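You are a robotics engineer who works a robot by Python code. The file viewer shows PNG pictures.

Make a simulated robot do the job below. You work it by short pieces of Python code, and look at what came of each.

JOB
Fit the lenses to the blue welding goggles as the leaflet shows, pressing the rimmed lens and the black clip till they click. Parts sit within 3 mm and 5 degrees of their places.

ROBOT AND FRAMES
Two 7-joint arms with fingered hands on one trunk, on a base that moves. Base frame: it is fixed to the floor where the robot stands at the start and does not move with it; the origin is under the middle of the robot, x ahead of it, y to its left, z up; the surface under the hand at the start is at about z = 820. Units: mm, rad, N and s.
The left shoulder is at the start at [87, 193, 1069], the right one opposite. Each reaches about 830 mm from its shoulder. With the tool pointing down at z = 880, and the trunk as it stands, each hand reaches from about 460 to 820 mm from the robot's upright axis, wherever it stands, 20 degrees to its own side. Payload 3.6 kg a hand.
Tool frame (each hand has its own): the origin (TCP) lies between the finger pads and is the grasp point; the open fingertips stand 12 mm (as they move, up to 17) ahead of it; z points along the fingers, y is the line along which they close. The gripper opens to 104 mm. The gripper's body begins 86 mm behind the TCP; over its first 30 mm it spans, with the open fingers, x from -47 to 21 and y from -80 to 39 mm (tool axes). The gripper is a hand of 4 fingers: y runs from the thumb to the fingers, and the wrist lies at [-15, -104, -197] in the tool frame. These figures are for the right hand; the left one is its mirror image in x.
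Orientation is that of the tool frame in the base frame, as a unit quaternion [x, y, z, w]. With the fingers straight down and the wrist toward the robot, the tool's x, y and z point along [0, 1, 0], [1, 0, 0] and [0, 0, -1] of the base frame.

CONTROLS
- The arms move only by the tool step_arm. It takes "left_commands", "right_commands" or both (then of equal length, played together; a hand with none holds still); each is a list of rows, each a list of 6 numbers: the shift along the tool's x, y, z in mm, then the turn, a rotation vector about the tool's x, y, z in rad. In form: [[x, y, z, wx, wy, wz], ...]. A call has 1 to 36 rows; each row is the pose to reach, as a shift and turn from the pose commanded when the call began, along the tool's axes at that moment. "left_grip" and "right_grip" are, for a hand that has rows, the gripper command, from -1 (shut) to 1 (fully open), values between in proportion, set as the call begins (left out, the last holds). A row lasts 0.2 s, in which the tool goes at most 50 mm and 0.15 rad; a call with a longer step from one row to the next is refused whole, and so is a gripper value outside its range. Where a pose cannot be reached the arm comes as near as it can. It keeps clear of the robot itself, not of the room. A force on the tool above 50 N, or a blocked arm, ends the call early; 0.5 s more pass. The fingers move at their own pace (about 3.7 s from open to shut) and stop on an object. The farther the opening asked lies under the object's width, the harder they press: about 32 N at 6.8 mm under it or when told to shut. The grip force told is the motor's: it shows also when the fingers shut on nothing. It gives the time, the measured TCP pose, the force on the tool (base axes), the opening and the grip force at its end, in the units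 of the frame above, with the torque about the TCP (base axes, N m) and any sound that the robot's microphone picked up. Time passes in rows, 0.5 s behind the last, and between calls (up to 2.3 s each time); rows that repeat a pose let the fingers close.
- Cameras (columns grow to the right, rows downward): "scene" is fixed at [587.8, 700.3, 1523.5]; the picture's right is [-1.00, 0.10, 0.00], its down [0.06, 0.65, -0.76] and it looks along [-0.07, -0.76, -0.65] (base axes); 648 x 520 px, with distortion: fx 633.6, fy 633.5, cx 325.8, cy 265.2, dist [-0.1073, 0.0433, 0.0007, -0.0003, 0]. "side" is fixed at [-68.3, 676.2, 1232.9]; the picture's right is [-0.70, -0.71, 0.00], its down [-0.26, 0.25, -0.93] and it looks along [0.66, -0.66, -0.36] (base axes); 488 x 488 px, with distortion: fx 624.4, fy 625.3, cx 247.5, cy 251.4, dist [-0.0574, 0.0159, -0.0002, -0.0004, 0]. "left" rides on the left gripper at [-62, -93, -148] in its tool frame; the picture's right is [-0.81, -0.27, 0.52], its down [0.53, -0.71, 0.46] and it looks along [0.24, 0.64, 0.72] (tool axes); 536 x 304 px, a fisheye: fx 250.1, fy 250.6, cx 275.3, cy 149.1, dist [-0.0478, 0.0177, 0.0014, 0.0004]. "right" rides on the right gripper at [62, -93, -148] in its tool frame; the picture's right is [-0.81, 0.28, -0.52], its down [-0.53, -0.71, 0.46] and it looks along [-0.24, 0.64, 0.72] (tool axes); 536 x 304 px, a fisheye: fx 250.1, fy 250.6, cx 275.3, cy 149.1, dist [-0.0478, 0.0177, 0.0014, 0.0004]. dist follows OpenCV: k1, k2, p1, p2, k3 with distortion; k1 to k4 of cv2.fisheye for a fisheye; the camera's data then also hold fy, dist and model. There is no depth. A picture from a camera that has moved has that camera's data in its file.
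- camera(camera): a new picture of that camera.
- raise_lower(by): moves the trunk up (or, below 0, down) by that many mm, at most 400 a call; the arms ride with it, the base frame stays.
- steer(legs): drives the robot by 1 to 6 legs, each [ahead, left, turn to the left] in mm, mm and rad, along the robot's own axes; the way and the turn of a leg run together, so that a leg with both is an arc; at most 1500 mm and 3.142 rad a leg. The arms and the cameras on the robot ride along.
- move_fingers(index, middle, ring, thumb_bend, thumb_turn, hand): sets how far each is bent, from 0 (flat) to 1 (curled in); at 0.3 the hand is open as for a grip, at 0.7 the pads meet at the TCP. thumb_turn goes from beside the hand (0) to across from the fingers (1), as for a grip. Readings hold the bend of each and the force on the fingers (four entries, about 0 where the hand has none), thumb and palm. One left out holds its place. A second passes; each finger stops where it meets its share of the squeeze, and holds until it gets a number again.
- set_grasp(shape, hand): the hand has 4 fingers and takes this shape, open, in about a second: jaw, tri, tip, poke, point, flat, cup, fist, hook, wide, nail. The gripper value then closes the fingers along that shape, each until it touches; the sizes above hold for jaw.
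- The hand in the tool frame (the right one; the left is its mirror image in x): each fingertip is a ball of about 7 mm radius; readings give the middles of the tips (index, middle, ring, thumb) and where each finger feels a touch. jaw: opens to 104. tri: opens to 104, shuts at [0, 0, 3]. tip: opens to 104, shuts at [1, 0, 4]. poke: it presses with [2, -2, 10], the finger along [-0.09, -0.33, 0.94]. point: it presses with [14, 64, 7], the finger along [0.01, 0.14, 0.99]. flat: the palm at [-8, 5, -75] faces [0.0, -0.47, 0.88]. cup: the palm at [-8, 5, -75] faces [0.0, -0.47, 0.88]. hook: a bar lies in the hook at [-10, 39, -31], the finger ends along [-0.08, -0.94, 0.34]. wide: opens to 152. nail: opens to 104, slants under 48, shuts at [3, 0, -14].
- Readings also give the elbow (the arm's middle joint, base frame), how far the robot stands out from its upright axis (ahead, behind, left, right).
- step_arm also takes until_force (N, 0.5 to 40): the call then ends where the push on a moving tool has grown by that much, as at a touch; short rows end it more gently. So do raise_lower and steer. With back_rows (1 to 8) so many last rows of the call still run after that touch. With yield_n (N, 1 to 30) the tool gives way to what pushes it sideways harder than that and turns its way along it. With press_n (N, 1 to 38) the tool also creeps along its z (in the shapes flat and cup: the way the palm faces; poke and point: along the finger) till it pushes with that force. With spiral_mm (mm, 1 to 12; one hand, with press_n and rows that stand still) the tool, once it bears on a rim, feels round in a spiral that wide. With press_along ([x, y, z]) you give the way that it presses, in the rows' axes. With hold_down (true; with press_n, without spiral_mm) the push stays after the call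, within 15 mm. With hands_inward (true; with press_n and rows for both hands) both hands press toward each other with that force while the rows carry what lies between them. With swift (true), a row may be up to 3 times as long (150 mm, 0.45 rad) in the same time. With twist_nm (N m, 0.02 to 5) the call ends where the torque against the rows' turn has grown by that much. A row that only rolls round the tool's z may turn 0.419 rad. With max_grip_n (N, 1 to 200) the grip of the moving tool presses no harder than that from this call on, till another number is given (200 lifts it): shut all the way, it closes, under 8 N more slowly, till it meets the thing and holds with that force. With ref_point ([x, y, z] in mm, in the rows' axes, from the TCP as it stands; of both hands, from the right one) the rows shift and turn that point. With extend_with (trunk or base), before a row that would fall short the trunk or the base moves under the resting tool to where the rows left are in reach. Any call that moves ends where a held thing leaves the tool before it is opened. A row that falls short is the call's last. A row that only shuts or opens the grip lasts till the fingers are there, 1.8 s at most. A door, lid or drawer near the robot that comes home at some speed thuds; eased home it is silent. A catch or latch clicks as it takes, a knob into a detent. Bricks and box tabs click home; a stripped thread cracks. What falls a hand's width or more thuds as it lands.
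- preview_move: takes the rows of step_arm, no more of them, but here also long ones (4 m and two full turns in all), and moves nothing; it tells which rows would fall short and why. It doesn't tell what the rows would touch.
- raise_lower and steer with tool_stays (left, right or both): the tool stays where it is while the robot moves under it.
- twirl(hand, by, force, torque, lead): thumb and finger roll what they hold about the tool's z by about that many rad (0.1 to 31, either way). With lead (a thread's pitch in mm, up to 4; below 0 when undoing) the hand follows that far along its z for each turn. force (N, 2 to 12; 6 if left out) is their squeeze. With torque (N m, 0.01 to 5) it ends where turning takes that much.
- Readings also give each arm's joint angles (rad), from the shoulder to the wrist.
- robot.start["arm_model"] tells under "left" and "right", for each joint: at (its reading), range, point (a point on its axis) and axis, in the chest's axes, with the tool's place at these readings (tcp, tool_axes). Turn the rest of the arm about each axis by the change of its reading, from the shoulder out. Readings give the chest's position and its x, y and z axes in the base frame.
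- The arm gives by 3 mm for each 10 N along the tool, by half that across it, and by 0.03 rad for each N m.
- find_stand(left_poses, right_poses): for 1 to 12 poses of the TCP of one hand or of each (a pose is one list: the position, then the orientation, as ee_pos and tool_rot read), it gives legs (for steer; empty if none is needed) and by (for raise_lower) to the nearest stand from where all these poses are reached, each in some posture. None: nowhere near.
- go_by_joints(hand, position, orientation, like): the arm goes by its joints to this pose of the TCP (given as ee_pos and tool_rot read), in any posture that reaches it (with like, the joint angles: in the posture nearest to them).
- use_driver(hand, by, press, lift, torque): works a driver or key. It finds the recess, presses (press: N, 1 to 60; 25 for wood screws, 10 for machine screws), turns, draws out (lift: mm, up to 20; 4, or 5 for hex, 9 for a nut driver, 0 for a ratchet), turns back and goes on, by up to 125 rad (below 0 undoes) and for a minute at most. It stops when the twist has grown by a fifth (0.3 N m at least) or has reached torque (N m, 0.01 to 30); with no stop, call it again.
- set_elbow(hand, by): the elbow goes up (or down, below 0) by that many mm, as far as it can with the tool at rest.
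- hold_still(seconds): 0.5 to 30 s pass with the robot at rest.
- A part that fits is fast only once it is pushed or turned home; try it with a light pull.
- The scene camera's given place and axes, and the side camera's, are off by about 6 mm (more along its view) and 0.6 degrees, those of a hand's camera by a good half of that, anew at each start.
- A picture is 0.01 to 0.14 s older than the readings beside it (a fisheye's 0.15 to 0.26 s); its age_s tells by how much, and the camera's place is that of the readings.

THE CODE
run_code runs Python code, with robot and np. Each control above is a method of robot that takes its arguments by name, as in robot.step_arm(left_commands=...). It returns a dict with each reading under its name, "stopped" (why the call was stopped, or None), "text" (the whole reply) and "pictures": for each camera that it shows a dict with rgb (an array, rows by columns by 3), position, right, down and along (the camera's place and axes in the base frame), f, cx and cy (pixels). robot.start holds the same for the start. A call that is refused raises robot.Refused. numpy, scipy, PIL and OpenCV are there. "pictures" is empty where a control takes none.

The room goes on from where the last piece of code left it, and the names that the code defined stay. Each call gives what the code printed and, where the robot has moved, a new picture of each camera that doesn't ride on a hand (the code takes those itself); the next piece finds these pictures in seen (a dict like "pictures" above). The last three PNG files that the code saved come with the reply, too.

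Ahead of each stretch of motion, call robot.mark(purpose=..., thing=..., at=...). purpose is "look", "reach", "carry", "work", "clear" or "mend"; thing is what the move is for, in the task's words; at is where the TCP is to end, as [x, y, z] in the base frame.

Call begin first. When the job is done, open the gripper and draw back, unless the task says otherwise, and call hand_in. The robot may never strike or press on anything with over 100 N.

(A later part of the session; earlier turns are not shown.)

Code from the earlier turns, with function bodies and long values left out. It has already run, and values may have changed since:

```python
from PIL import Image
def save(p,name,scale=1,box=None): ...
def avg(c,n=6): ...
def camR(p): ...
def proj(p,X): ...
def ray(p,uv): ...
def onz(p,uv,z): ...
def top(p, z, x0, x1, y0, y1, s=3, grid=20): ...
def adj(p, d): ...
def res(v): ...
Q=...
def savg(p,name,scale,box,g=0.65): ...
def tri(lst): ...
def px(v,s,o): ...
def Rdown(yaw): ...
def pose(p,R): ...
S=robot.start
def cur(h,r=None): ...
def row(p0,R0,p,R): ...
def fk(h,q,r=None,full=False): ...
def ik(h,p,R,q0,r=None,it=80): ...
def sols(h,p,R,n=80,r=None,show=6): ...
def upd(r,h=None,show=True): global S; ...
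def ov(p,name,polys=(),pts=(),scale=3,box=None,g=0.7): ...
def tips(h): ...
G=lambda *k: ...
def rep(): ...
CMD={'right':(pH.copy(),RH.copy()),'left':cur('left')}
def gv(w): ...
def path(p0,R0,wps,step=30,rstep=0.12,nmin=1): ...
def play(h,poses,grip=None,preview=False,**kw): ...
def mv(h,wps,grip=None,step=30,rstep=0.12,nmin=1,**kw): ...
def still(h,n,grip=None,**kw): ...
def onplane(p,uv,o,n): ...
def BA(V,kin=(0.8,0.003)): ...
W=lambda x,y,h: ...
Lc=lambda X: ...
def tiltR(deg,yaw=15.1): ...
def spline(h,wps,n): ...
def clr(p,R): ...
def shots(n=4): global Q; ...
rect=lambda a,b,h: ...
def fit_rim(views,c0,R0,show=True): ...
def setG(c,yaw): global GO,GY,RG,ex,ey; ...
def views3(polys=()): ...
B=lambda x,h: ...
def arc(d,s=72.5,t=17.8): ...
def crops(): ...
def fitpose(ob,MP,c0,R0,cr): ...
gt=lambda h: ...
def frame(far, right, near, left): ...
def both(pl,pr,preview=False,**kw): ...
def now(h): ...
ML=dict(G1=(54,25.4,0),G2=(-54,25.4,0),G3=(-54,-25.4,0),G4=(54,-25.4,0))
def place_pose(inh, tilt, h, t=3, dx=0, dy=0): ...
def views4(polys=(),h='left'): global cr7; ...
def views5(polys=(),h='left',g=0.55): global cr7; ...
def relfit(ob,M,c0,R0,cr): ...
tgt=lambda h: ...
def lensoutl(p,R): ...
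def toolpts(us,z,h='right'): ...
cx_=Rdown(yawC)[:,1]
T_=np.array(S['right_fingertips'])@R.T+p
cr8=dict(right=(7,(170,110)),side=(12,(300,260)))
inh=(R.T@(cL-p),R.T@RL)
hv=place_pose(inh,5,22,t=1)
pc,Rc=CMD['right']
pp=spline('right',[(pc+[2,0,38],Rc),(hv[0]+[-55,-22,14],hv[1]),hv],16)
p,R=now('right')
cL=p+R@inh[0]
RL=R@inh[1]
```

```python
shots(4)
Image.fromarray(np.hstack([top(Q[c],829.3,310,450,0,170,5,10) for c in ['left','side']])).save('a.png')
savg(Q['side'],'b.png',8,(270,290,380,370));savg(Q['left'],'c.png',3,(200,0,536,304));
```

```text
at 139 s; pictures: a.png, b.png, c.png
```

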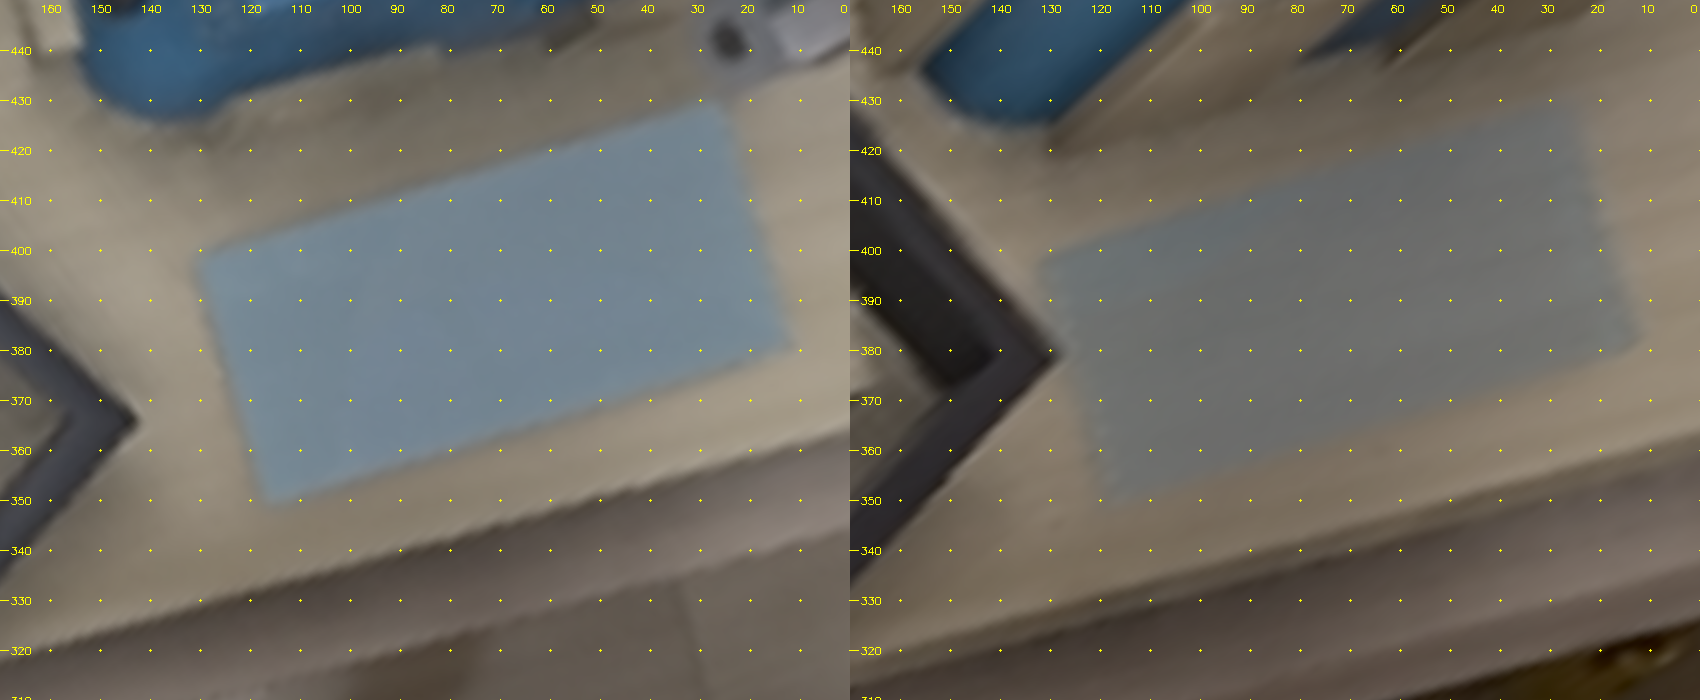

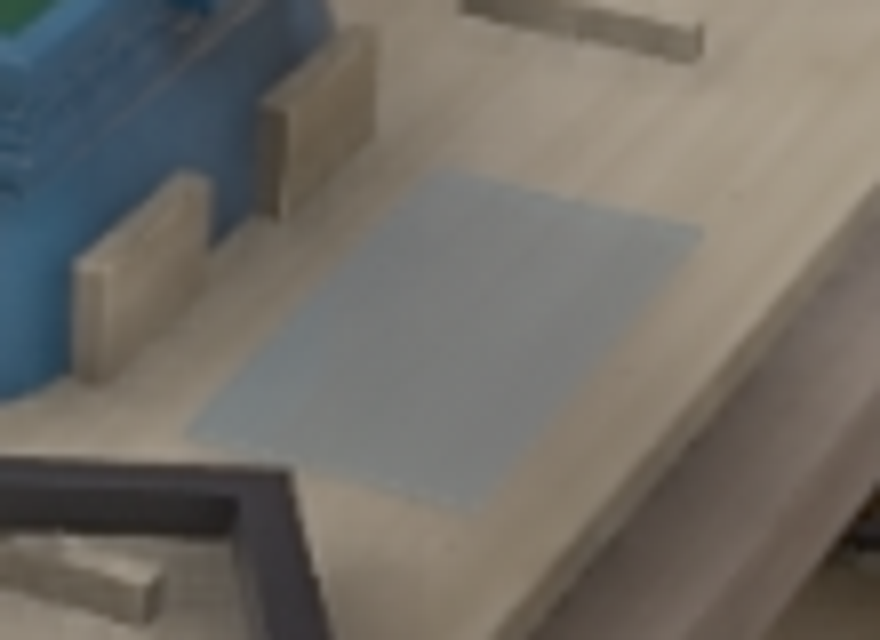

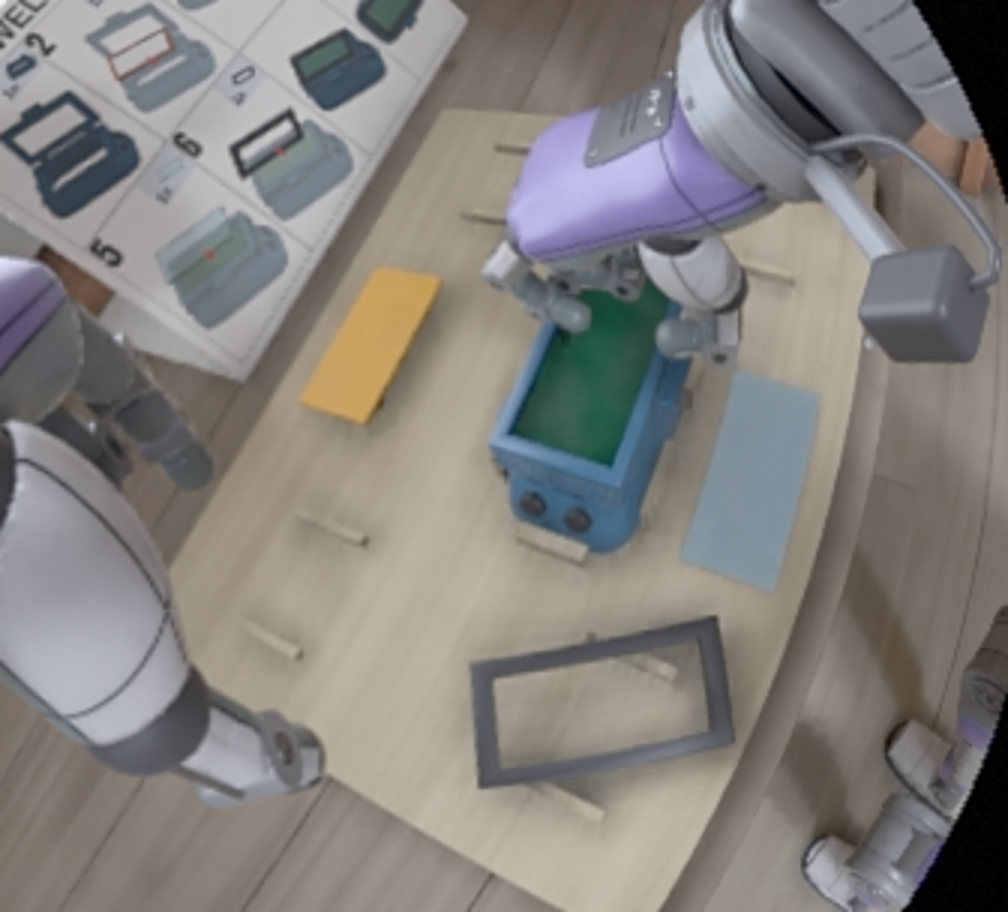

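```python
cC=np.array([389.8,71.3,829.3]);yawC=16.6;cx_=Rdown(yawC)[:,1]
Rdr=tiltR(2,yawC); bpos=cC+cx_*(25.4+3.0); bpos[2]=828.6+7; pdr=bpos-Rdr@[0,46,4]
robot.mark(purpose='mend',thing='clear lens',at=(pdr-cx_*24).round(1).tolist())
pc,Rc=CMD['right']
r=play('right',[(pc+[-3,-1,8],Rc)]+spline('right',[(pc+[-25,-7,20],Rc),(pdr+[0,0,68],Rdr),(pdr+[-2,0,40],Rdr),(pdr+[0,0,8],Rdr)],16)[2:],gv(78))
r=mv('right',[(pdr-[0,0,5],Rdr)],step=2.5,until_force=2)
pc,Rc=CMD['right'];print(Lc(tips('right')[0]))
if abs(pc[2]-839.5)<2.5: r=mv('right',[(pc-cx_*24,Rc)],step=2.5,press_n=2)
shots(4)
Image.fromarray(np.hstack([top(Q[c],829.3,310,450,0,170,4,10) for c in ['left','side']])).save('a.png')
savg(Q['side'],'b.png',8,(280,290,400,380));
```

```text
clock: 142.1
right_ee_pos: [370.4, 67.0, 844.8]
right_tool_rot: [0.598, 0.801, 0.011, 0.012]
right_ft_force: [0.0, 0.0, -0.3]
right_wrist_torque: [0.01, -0.04, 0.0]
right_gripper_width: 79.3
right_grasp_force: 0.0
right_shape: nail
right_bend: [0.4, 0.93, 0.95, 0.39, 0.99]
right_finger forces: [0.0, 0.0, 0.1, 0.1, 0.0, 0.0]
right_fingertips: [[0.6, 46.2, 3.8], [-8.7, -2.4, -46.0], [-24.9, -6.7, -55.7], [-0.2, -47.1, 3.2]]
right_joint angles: [1.747, 0.284, -1.691, 2.267, 0.501, -1.695, 1.641]
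right joints allow a turn about the tool's z of: [1.222, -1.396]
chest position: [57.2, 0.1, 1154.0]
stopped: None
clock: 143.8
right_ee_pos: [371.6, 67.1, 839.4]
right_tool_rot: [0.598, 0.802, 0.013, 0.011]
right_ft_force: [0.3, 0.8, 0.4]
right_wrist_torque: [0.04, -0.01, 0.03]
right_gripper_width: 79.6
right_grasp_force: 0.1
right_shape: nail
right_bend: [0.39, 0.93, 0.95, 0.39, 0.99]
right_finger forces: [0.6, 0.0, 0.1, 0.0, 0.0, 0.0]
right_fingertips: [[-0.5, 46.5, 4.0], [-8.7, -2.4, -46.0], [-24.9, -6.7, -55.7], [-0.2, -47.1, 3.2]]
right_touch: [[0.2, 42.7, 9.6], -, -, -]
right_joint angles: [1.731, 0.286, -1.703, 2.258, 0.476, -1.684, 1.639]
right joints allow a turn about the tool's z of: [1.222, -1.222]
chest position: [57.3, 0.1, 1154.0]
stopped in row 6 (right hand): the force on the tool changed by as much as was asked; the commanded pose now lies on the row's line, as far along as the tool got
stopped: stopped in row 6 (right hand): the force on the tool changed by as much as was asked; the commanded pose now lies on the row's line, as far along as the tool got
[-58.605   6.921 -39.517]
clock: 146.4
right_ee_pos: [349.4, 59.8, 836.8]
right_tool_rot: [0.598, 0.801, 0.014, 0.012]
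right_ft_force: [1.0, -0.8, 2.9]
right_wrist_torque: [0.07, -0.13, -0.05]
right_gripper_width: 80.5
right_grasp_force: 0.1
right_shape: nail
right_bend: [0.4, 0.93, 0.95, 0.39, 0.99]
right_finger forces: [2.4, 0.0, 0.1, 0.0, 0.1, 0.0]
right_fingertips: [[0.2, 45.5, 3.6], [-8.7, -2.4, -46.0], [-24.9, -6.7, -55.7], [-0.2, -47.1, 3.2]]
right_touch: [[2.5, 48.1, 10.9], -, -, -]
right_joint angles: [1.707, 0.284, -1.723, 2.33, 0.443, -1.754, 1.679]
right joints allow a turn about the tool's z of: [1.222, -1.396]
chest position: [57.2, 0.1, 1154.0]
stopped: None
at 146 s; pictures: scene, side, a.png, b.png
```

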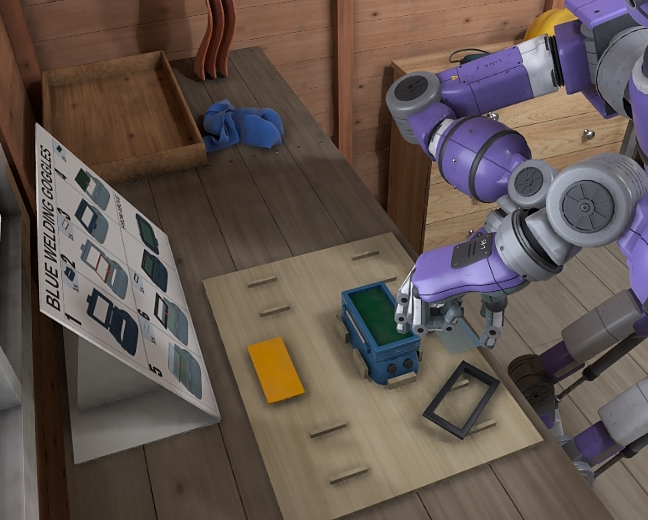

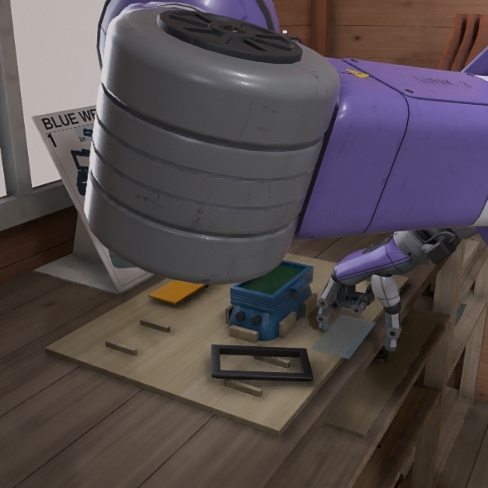

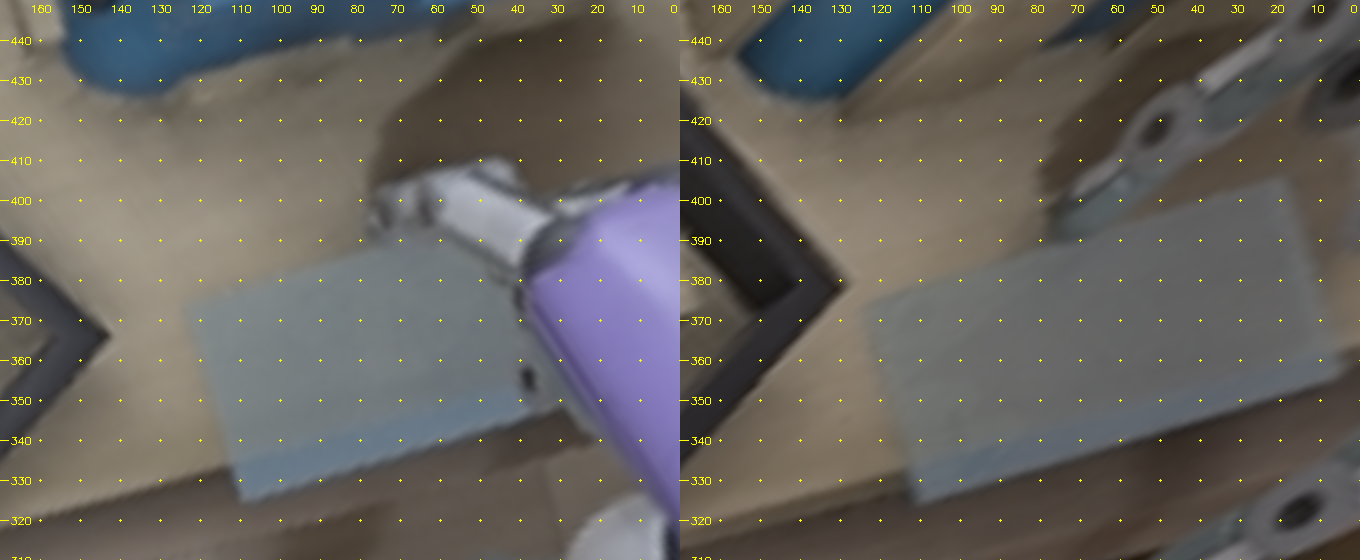

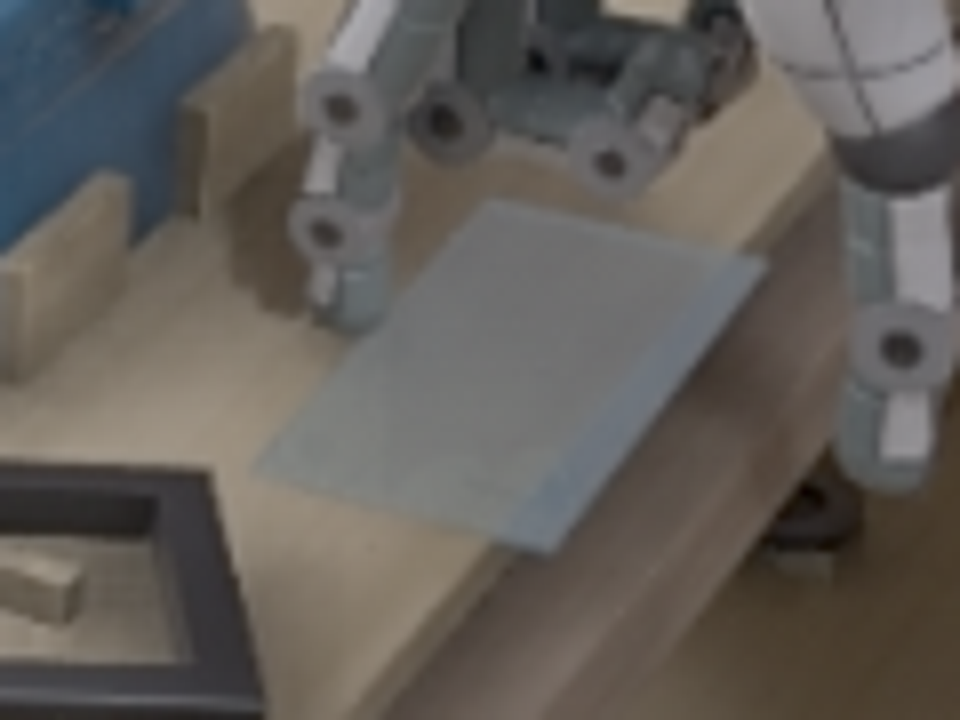

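```python
yawC=16.5;cx_=Rdown(yawC)[:,1];Rcl=tiltR(6.5,yawC)
pt=np.array([363.6,63.9,843.])+cx_*0.3
robot.mark(purpose='mend',thing='clear lens',at=[363.9,64.0,821.5])
pc,Rc=CMD['right']
r=play('right',[(pc+[0.5,0,6],Rc),(pc+[3,1,10],Rc)])
r=play('right',path(*CMD['right'],[(pt,Rcl)],nmin=4)+[(pt-[0,0,k],Rcl) for k in (3,7,11,14)],gv(53),max_grip_n=9)
r=mv('right',[(pt-[0,0,24],Rcl)],step=1.2,until_force=2.5)
shots(4);p,R=now('right');print(p)
T_=np.array(S['right_fingertips'])@R.T+p
ov(Q['right'],'a.png',[lensoutl(p,R)],T_,7,(170,110,320,280));ov(Q['side'],'b.png',[],T_,12,(295,285,395,365));
```

```text
clock: 147.2
right_ee_pos: [351.6, 59.9, 847.1]
right_tool_rot: [0.598, 0.802, 0.012, 0.011]
right_ft_force: [-0.5, -0.4, 0.3]
right_wrist_torque: [0.0, -0.01, 0.01]
right_gripper_width: 80.0
right_grasp_force: 0.0
right_shape: nail
right_bend: [0.4, 0.93, 0.95, 0.39, 0.99]
right_finger forces: [0.0, 0.0, 0.1, 0.0, 0.0, 0.0]
right_fingertips: [[0.1, 46.5, 3.6], [-8.7, -2.4, -46.0], [-24.9, -6.7, -55.7], [-0.2, -47.1, 3.2]]
right_joint angles: [1.717, 0.283, -1.695, 2.335, 0.478, -1.765, 1.667]
right joints allow a turn about the tool's z of: [1.222, -1.396]
chest position: [57.3, 0.1, 1154.0]
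stopped: None
clock: 149.1
right_ee_pos: [363.0, 65.0, 828.7]
right_tool_rot: [0.598, 0.799, 0.045, 0.035]
right_ft_force: [-0.1, -0.2, 0.2]
right_wrist_torque: [0.01, -0.01, -0.01]
right_gripper_width: 53.2
right_grasp_force: 0.0
right_shape: nail
right_bend: [0.56, 0.93, 0.95, 0.38, 1.0]
right_finger forces: [0.1, 0.0, 0.1, 0.1, 0.1, 0.1]
right_fingertips: [[0.3, 32.5, -9.9], [-8.8, -3.8, -46.9], [-25.3, -7.4, -55.1], [1.5, -33.7, -11.1]]
right_joint angles: [1.686, 0.286, -1.77, 2.297, 0.323, -1.726, 1.681]
right joints allow a turn about the tool's z of: [0.349, -1.396]
chest position: [57.3, 0.1, 1154.0]
stopped: None
clock: 151.4
right_ee_pos: [362.6, 64.4, 823.2]
right_tool_rot: [0.598, 0.799, 0.046, 0.035]
right_ft_force: [0.7, 0.7, 1.2]
right_wrist_torque: [0.0, -0.03, -0.02]
right_gripper_width: 53.0
right_grasp_force: 0.0
right_shape: nail
right_bend: [0.56, 0.93, 0.95, 0.38, 1.0]
right_finger forces: [0.8, 0.1, 0.0, 0.0, 0.0, 0.0]
right_fingertips: [[-0.6, 33.9, -9.3], [-8.8, -3.8, -46.9], [-25.3, -7.4, -55.1], [1.5, -33.7, -11.1]]
right_touch: [[3.3, 32.0, -2.0], -, -, -]
right_joint angles: [1.689, 0.286, -1.791, 2.292, 0.311, -1.714, 1.696]
right joints allow a turn about the tool's z of: [0.349, -1.571]
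chest position: [58.0, -0.7, 1153.9]
stopped in row 9 (right hand): the force on the tool changed by as much as was asked; the commanded pose now lies on the row's line, as far along as the tool got
stopped: stopped in row 9 (right hand): the force on the tool changed by as much as was asked; the commanded pose now lies on the row's line, as far along as the tool got
[361.948  64.995 822.088]
at 151 s; pictures: scene, side, a.png, b.png
```

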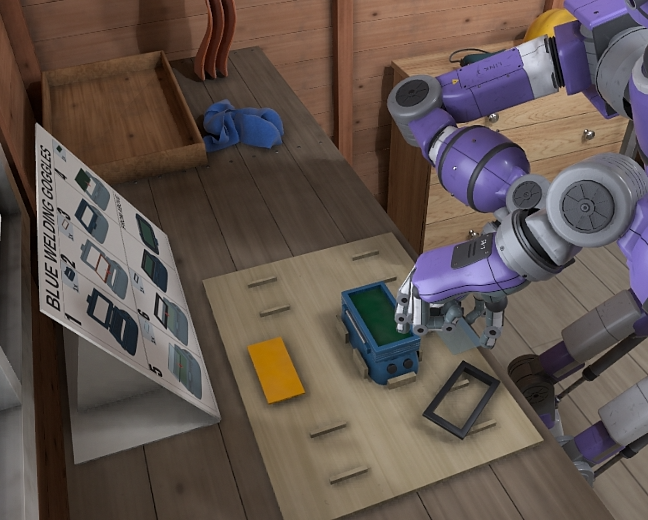

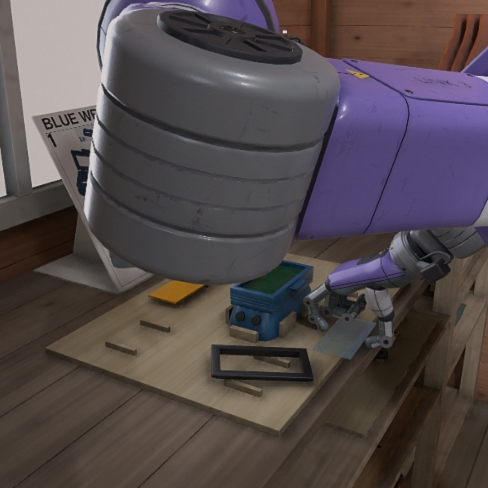

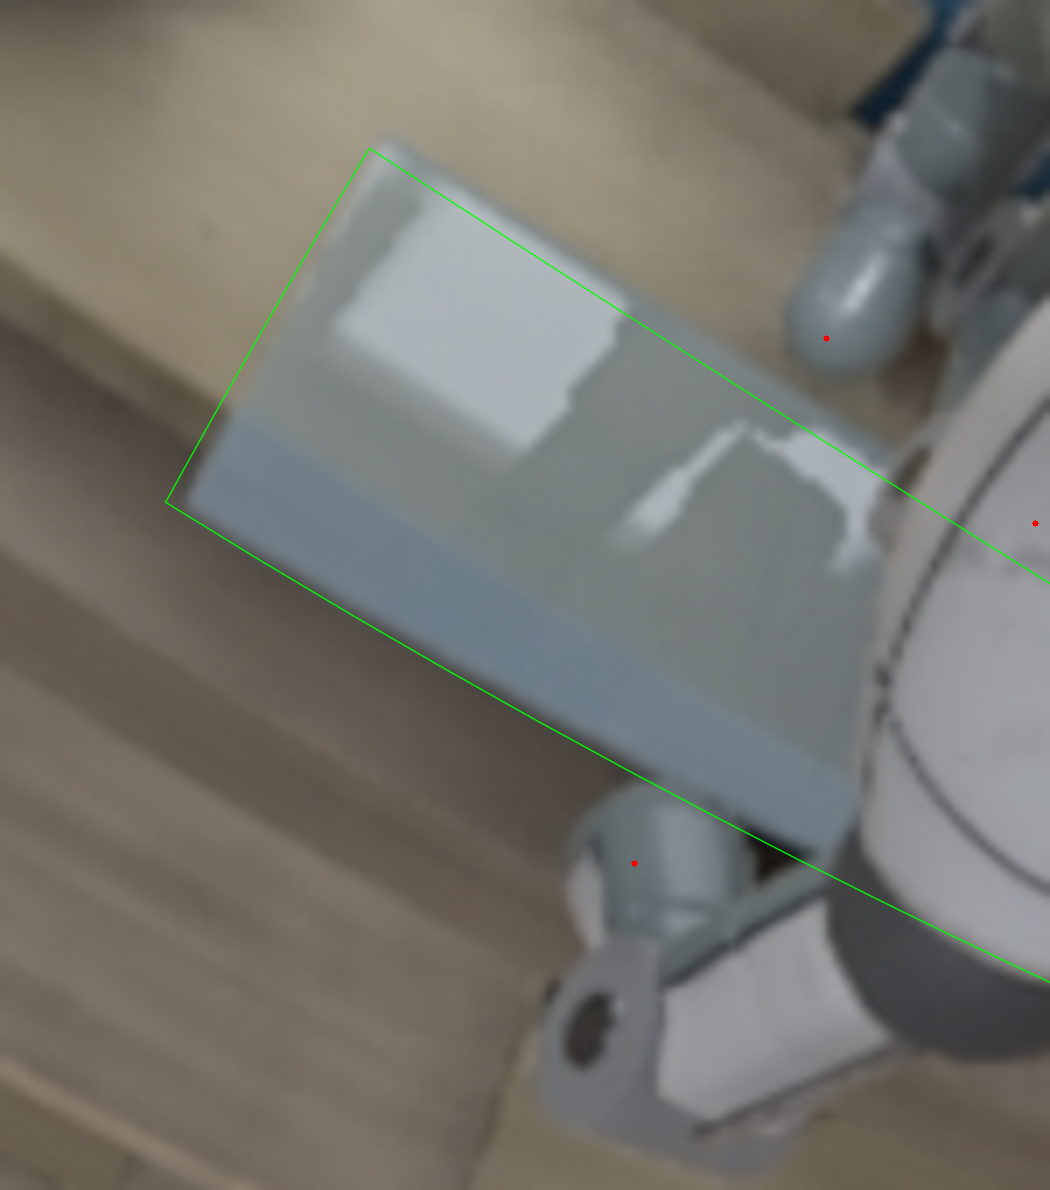

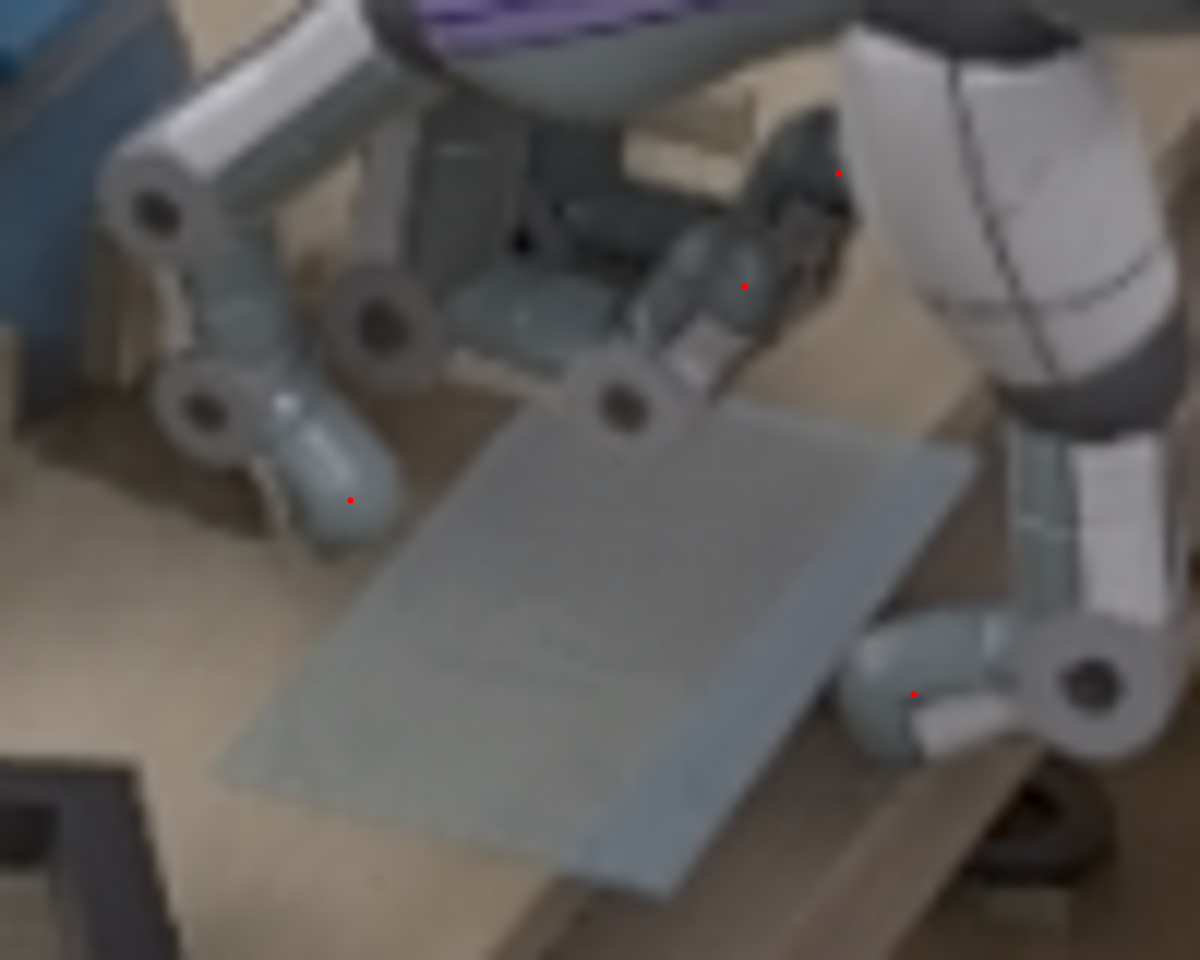

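```python
r=still('right',3,press_n=4.5)
r=still('right',5,gv(46),press_n=3.5,max_grip_n=5)
shots(4);p,R=now('right');print(p)
T_=np.array(S['right_fingertips'])@R.T+p
ov(Q['right'],'a.png',[lensoutl(p,R)],T_,7,(170,110,320,280));ov(Q['side'],'b.png',[],T_,12,(295,285,395,365));
```

```text
clock: 152.2
right_ee_pos: [362.8, 64.2, 823.3]
right_tool_rot: [0.598, 0.799, 0.046, 0.036]
right_ft_force: [-0.1, 0.9, 3.9]
right_mean force: [-0.16, 0.27, 3.31]
right_wrist_torque: [0.06, -0.13, -0.02]
right_gripper_width: 53.4
right_grasp_force: 0.0
right_shape: nail
right_bend: [0.56, 0.93, 0.95, 0.38, 1.0]
right_finger forces: [4.0, 0.1, 0.0, 0.0, 0.0, 0.0]
right_fingertips: [[-0.3, 34.0, -9.5], [-8.8, -3.8, -46.9], [-25.3, -7.4, -55.1], [1.5, -33.7, -11.1]]
right_touch: [[4.4, 31.6, -2.7], -, -, -]
right_joint angles: [1.689, 0.286, -1.792, 2.293, 0.305, -1.714, 1.696]
right joints allow a turn about the tool's z of: [0.349, -1.571]
chest position: [57.8, -0.8, 1153.9]
stopped: None
clock: 154.3
right_ee_pos: [361.7, 63.3, 821.7]
right_tool_rot: [0.599, 0.799, 0.045, 0.035]
right_ft_force: [-0.7, -0.4, 3.7]
right_mean force: [0.28, -0.37, 3.32]
right_wrist_torque: [0.04, -0.1, -0.02]
right_gripper_width: 50.0
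right_grasp_force: 5.2
right_shape: nail
right_bend: [0.6, 1.0, 1.0, 0.39, 1.0]
right_finger forces: [4.9, 0.0, 0.0, 0.1, 2.4, 0.0]
right_fingertips: [[0.6, 29.5, -13.1], [-8.3, -2.0, -57.4], [-26.0, -4.8, -63.9], [0.0, -31.3, -13.6]]
right_touch: [[0.0, 27.4, -6.4], -, -, [0.8, -24.2, -12.8]]
right_joint angles: [1.684, 0.288, -1.794, 2.288, 0.302, -1.71, 1.695]
right joints allow a turn about the tool's z of: [0.349, -1.571]
chest position: [58.0, -0.7, 1153.9]
stopped: None
[362.905  64.156 819.847]
at 154 s; pictures: scene, side, a.png, b.png
```

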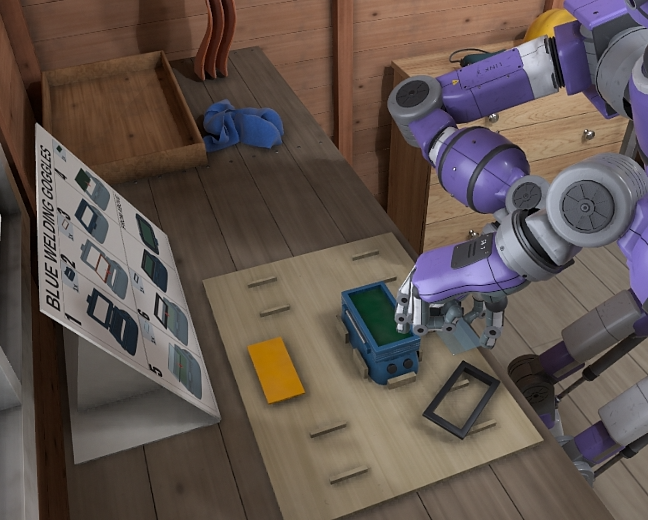

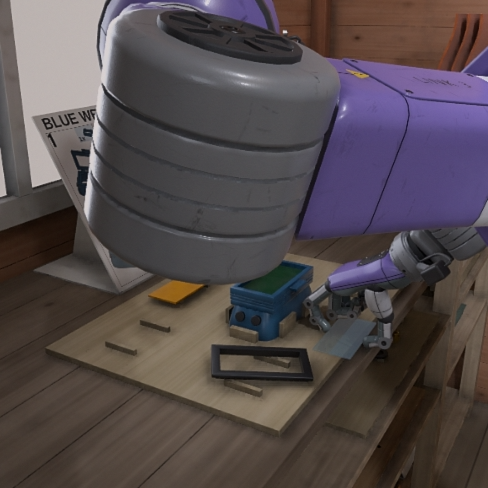

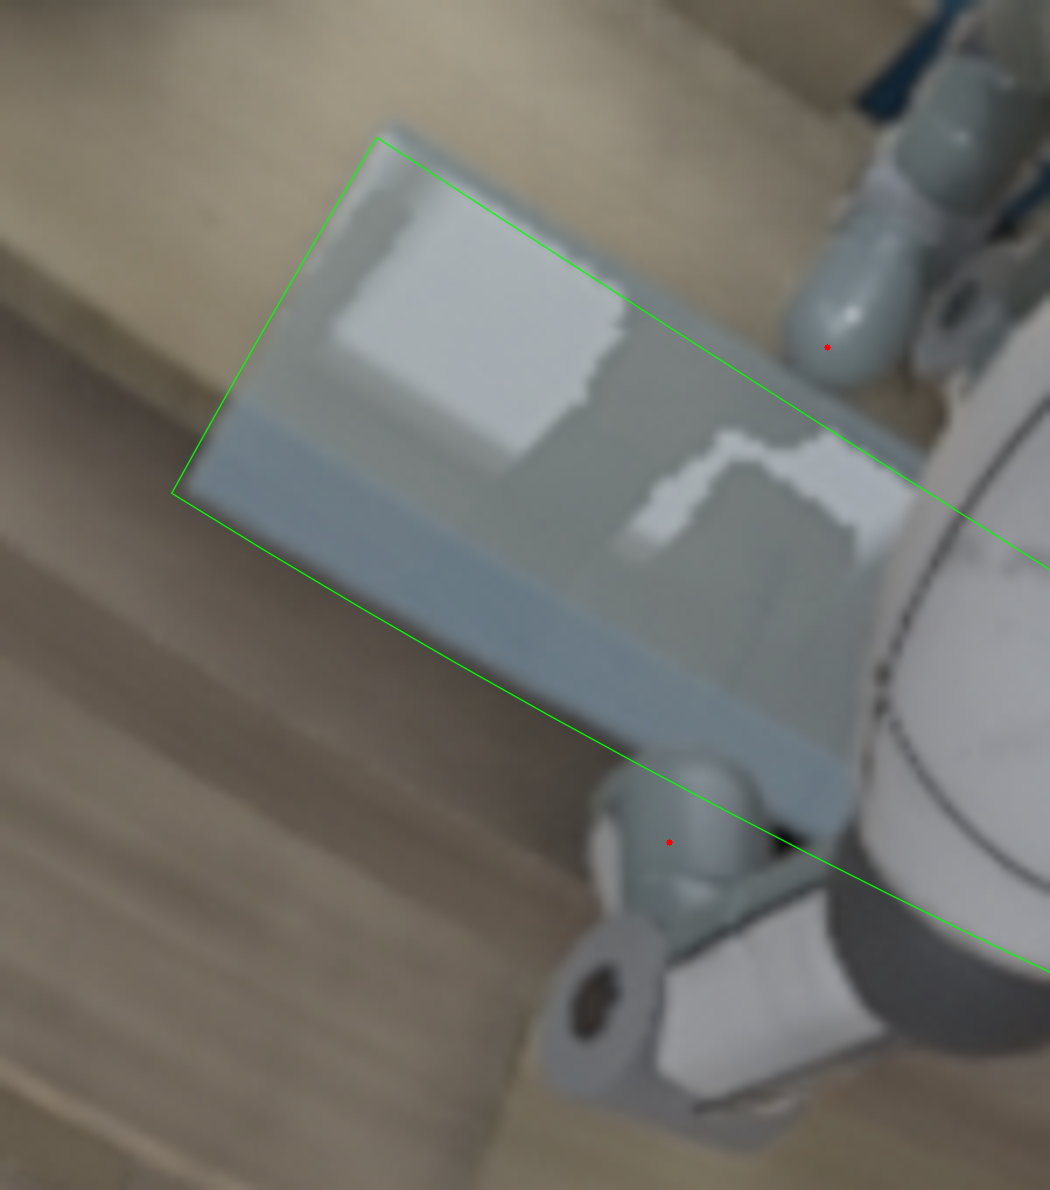

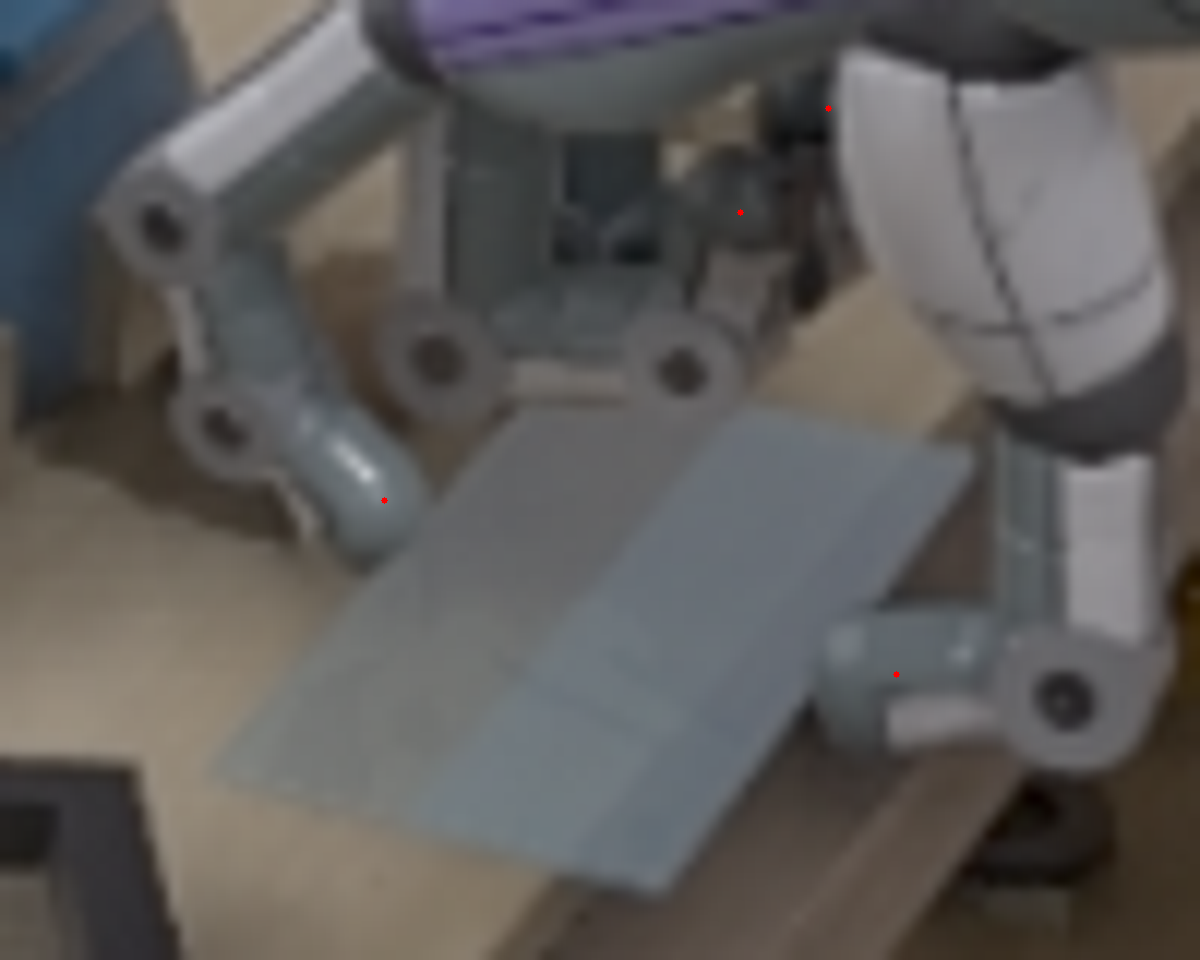

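```python
robot.mark(purpose='carry',thing='clear lens',at=W(0,0,7).round(1).tolist())
pc,Rc=CMD['right']
r=mv('right',[(pc+[0,0,6],Rc),(pc+[0,0,30],Rc)],gv(42),step=6,nmin=2,max_grip_n=4)
shots(4);p,R=now('right');print(p)
ov(Q['right'],'a.png',[],[],7,(170,110,320,280));ov(Q['side'],'b.png',[],[],12,(295,265,395,345));
```

```text
clock: 155.8
right_ee_pos: [362.5, 64.8, 850.5]
right_tool_rot: [0.598, 0.8, 0.044, 0.034]
right_ft_force: [0.4, -0.2, 0.0]
right_wrist_torque: [0.01, -0.04, 0.04]
right_gripper_width: 50.2
right_grasp_force: 3.8
right_shape: nail
right_bend: [0.6, 0.99, 1.0, 0.39, 1.0]
right_finger forces: [2.1, 0.0, 0.0, 0.0, 2.0, 0.0]
right_fingertips: [[0.6, 29.7, -11.6], [-9.0, -1.8, -56.5], [-24.9, -4.3, -63.6], [0.0, -31.3, -13.6]]
right_touch: [[-4.0, 27.2, -5.6], -, -, [1.0, -23.6, -12.4]]
right_joint angles: [1.716, 0.279, -1.719, 2.332, 0.379, -1.768, 1.672]
right joints allow a turn about the tool's z of: [1.047, -1.396]
chest position: [58.1, -0.7, 1153.9]
stopped: None
[361.968  65.352 849.669]
at 156 s; pictures: scene, side, a.png, b.png
```

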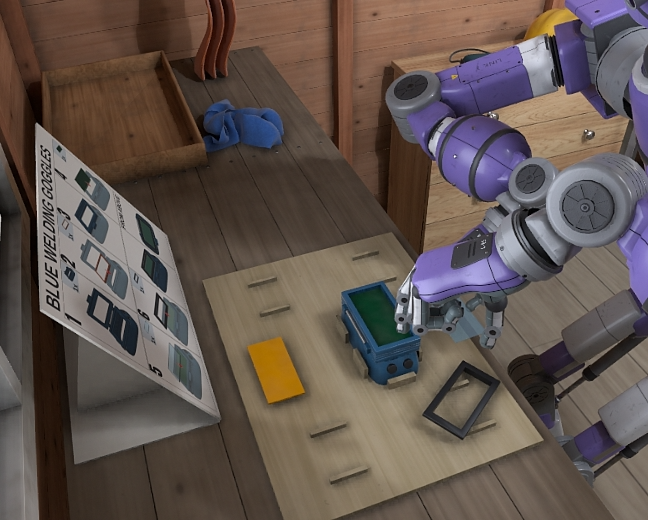

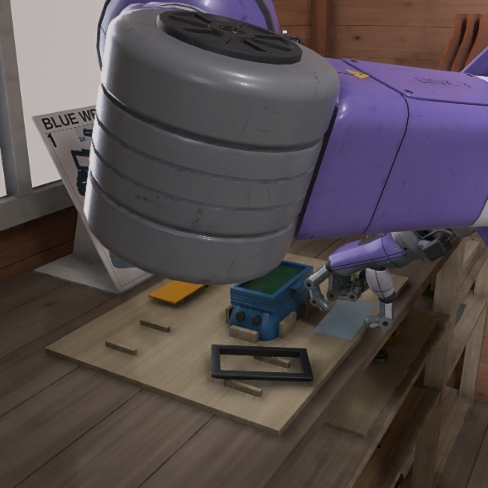

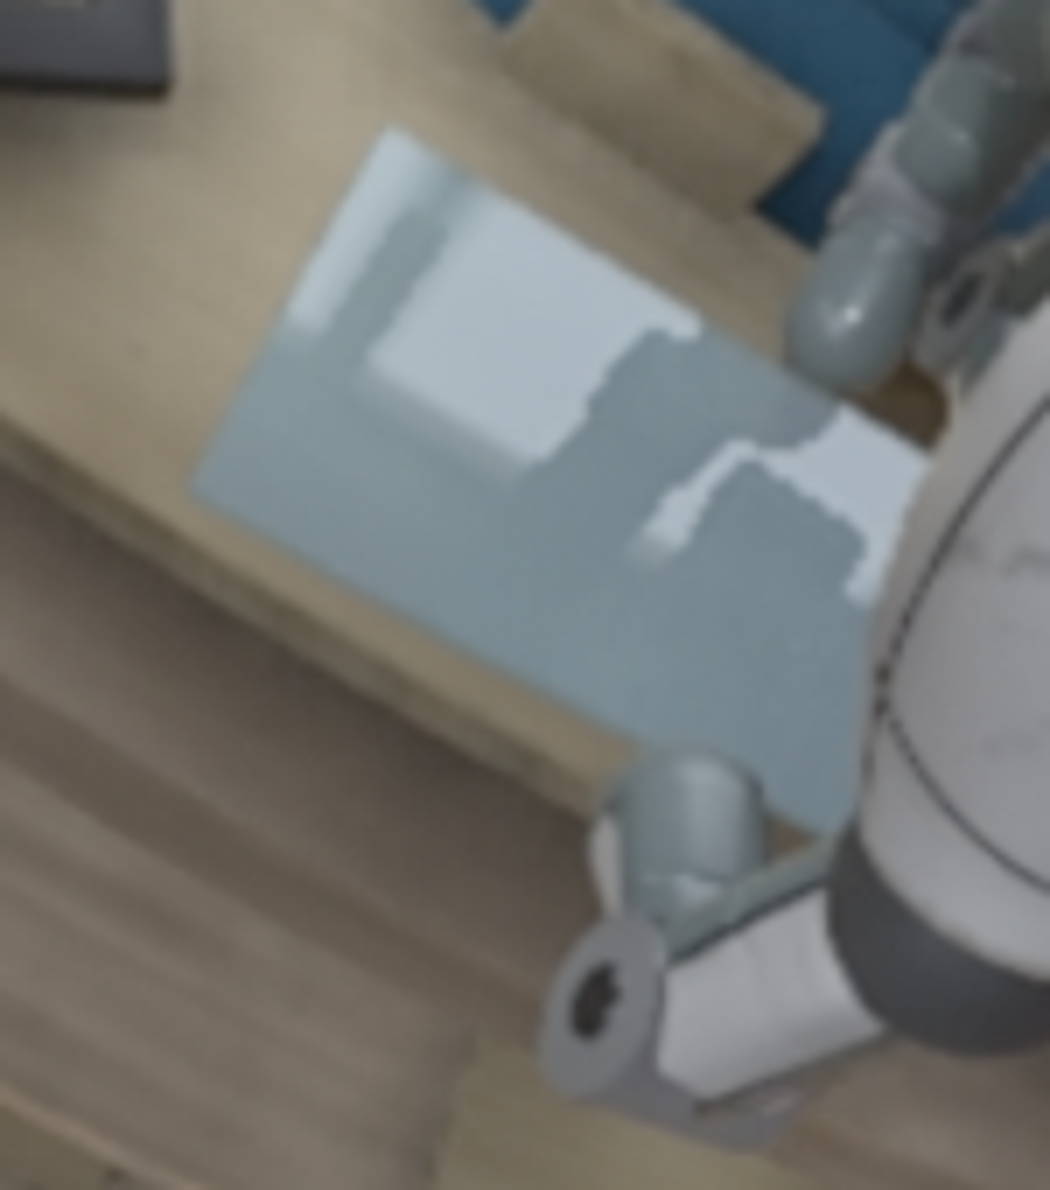

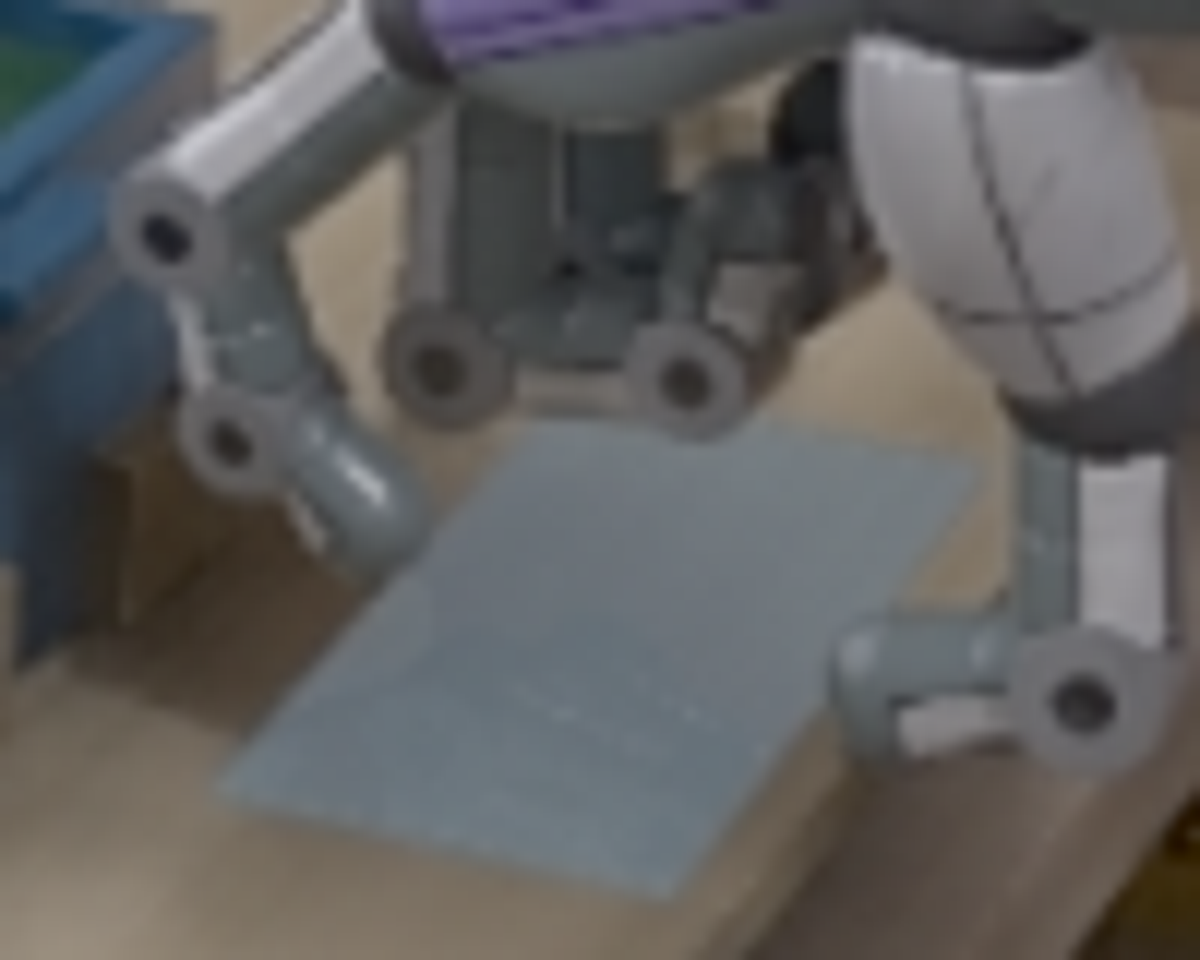

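```python
cr8=dict(right=(7,(170,110)),side=(12,(295,265)))
cL,RL=fitpose(dict(right=dict(G1=(390,120),G4=(186,488)),side=dict(G1=(212,797),G4=(675,905),G3=(985,466))),ML,p+R@[0,1,-9],R,cr8)
inh=(R.T@(cL-p),R.T@RL)
hv=place_pose(inh,-8,30,t=1,dx=0.3);print(hv[0])
pc,Rc=CMD['right']
pp=spline('right',[(pc+[2,0,40],Rc),(hv[0]+[-55,-14,6],tiltR(3,16)),hv],22)
r=play('right',pp)
shots(4);p,R=now('right');cL=p+R@inh[0];RL=R@inh[1];views5(h='right')
```

```text
rms 0.85 shift [-0.604  2.624  0.598] deg [ 4.471 -1.47  -0.882]
[470.779  88.319 895.81 ]
clock: 160.8
right_ee_pos: [471.6, 88.0, 894.3]
right_tool_rot: [0.615, 0.787, -0.017, -0.031]
right_ft_force: [0.5, -0.8, -1.0]
right_wrist_torque: [0.01, 0.04, -0.01]
right_gripper_width: 50.2
right_grasp_force: 4.1
right_shape: nail
right_bend: [0.6, 0.99, 1.0, 0.39, 1.0]
right_finger forces: [2.0, 0.0, 0.0, 0.1, 2.0, 0.1]
right_fingertips: [[0.6, 29.7, -11.6], [-9.0, -1.8, -56.5], [-24.9, -4.3, -63.6], [0.0, -31.3, -13.6]]
right_touch: [[-3.8, 27.1, -5.4], -, -, [0.8, -24.6, -11.8]]
right_joint angles: [1.838, 0.25, -1.461, 1.901, 0.785, -1.546, 1.361]
right joints allow a turn about the tool's z of: [2.094, -2.967]
chest position: [57.9, -0.7, 1154.4]
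stopped: None
at 161 s; pictures: scene, side, c.png, a.png, b.png
```

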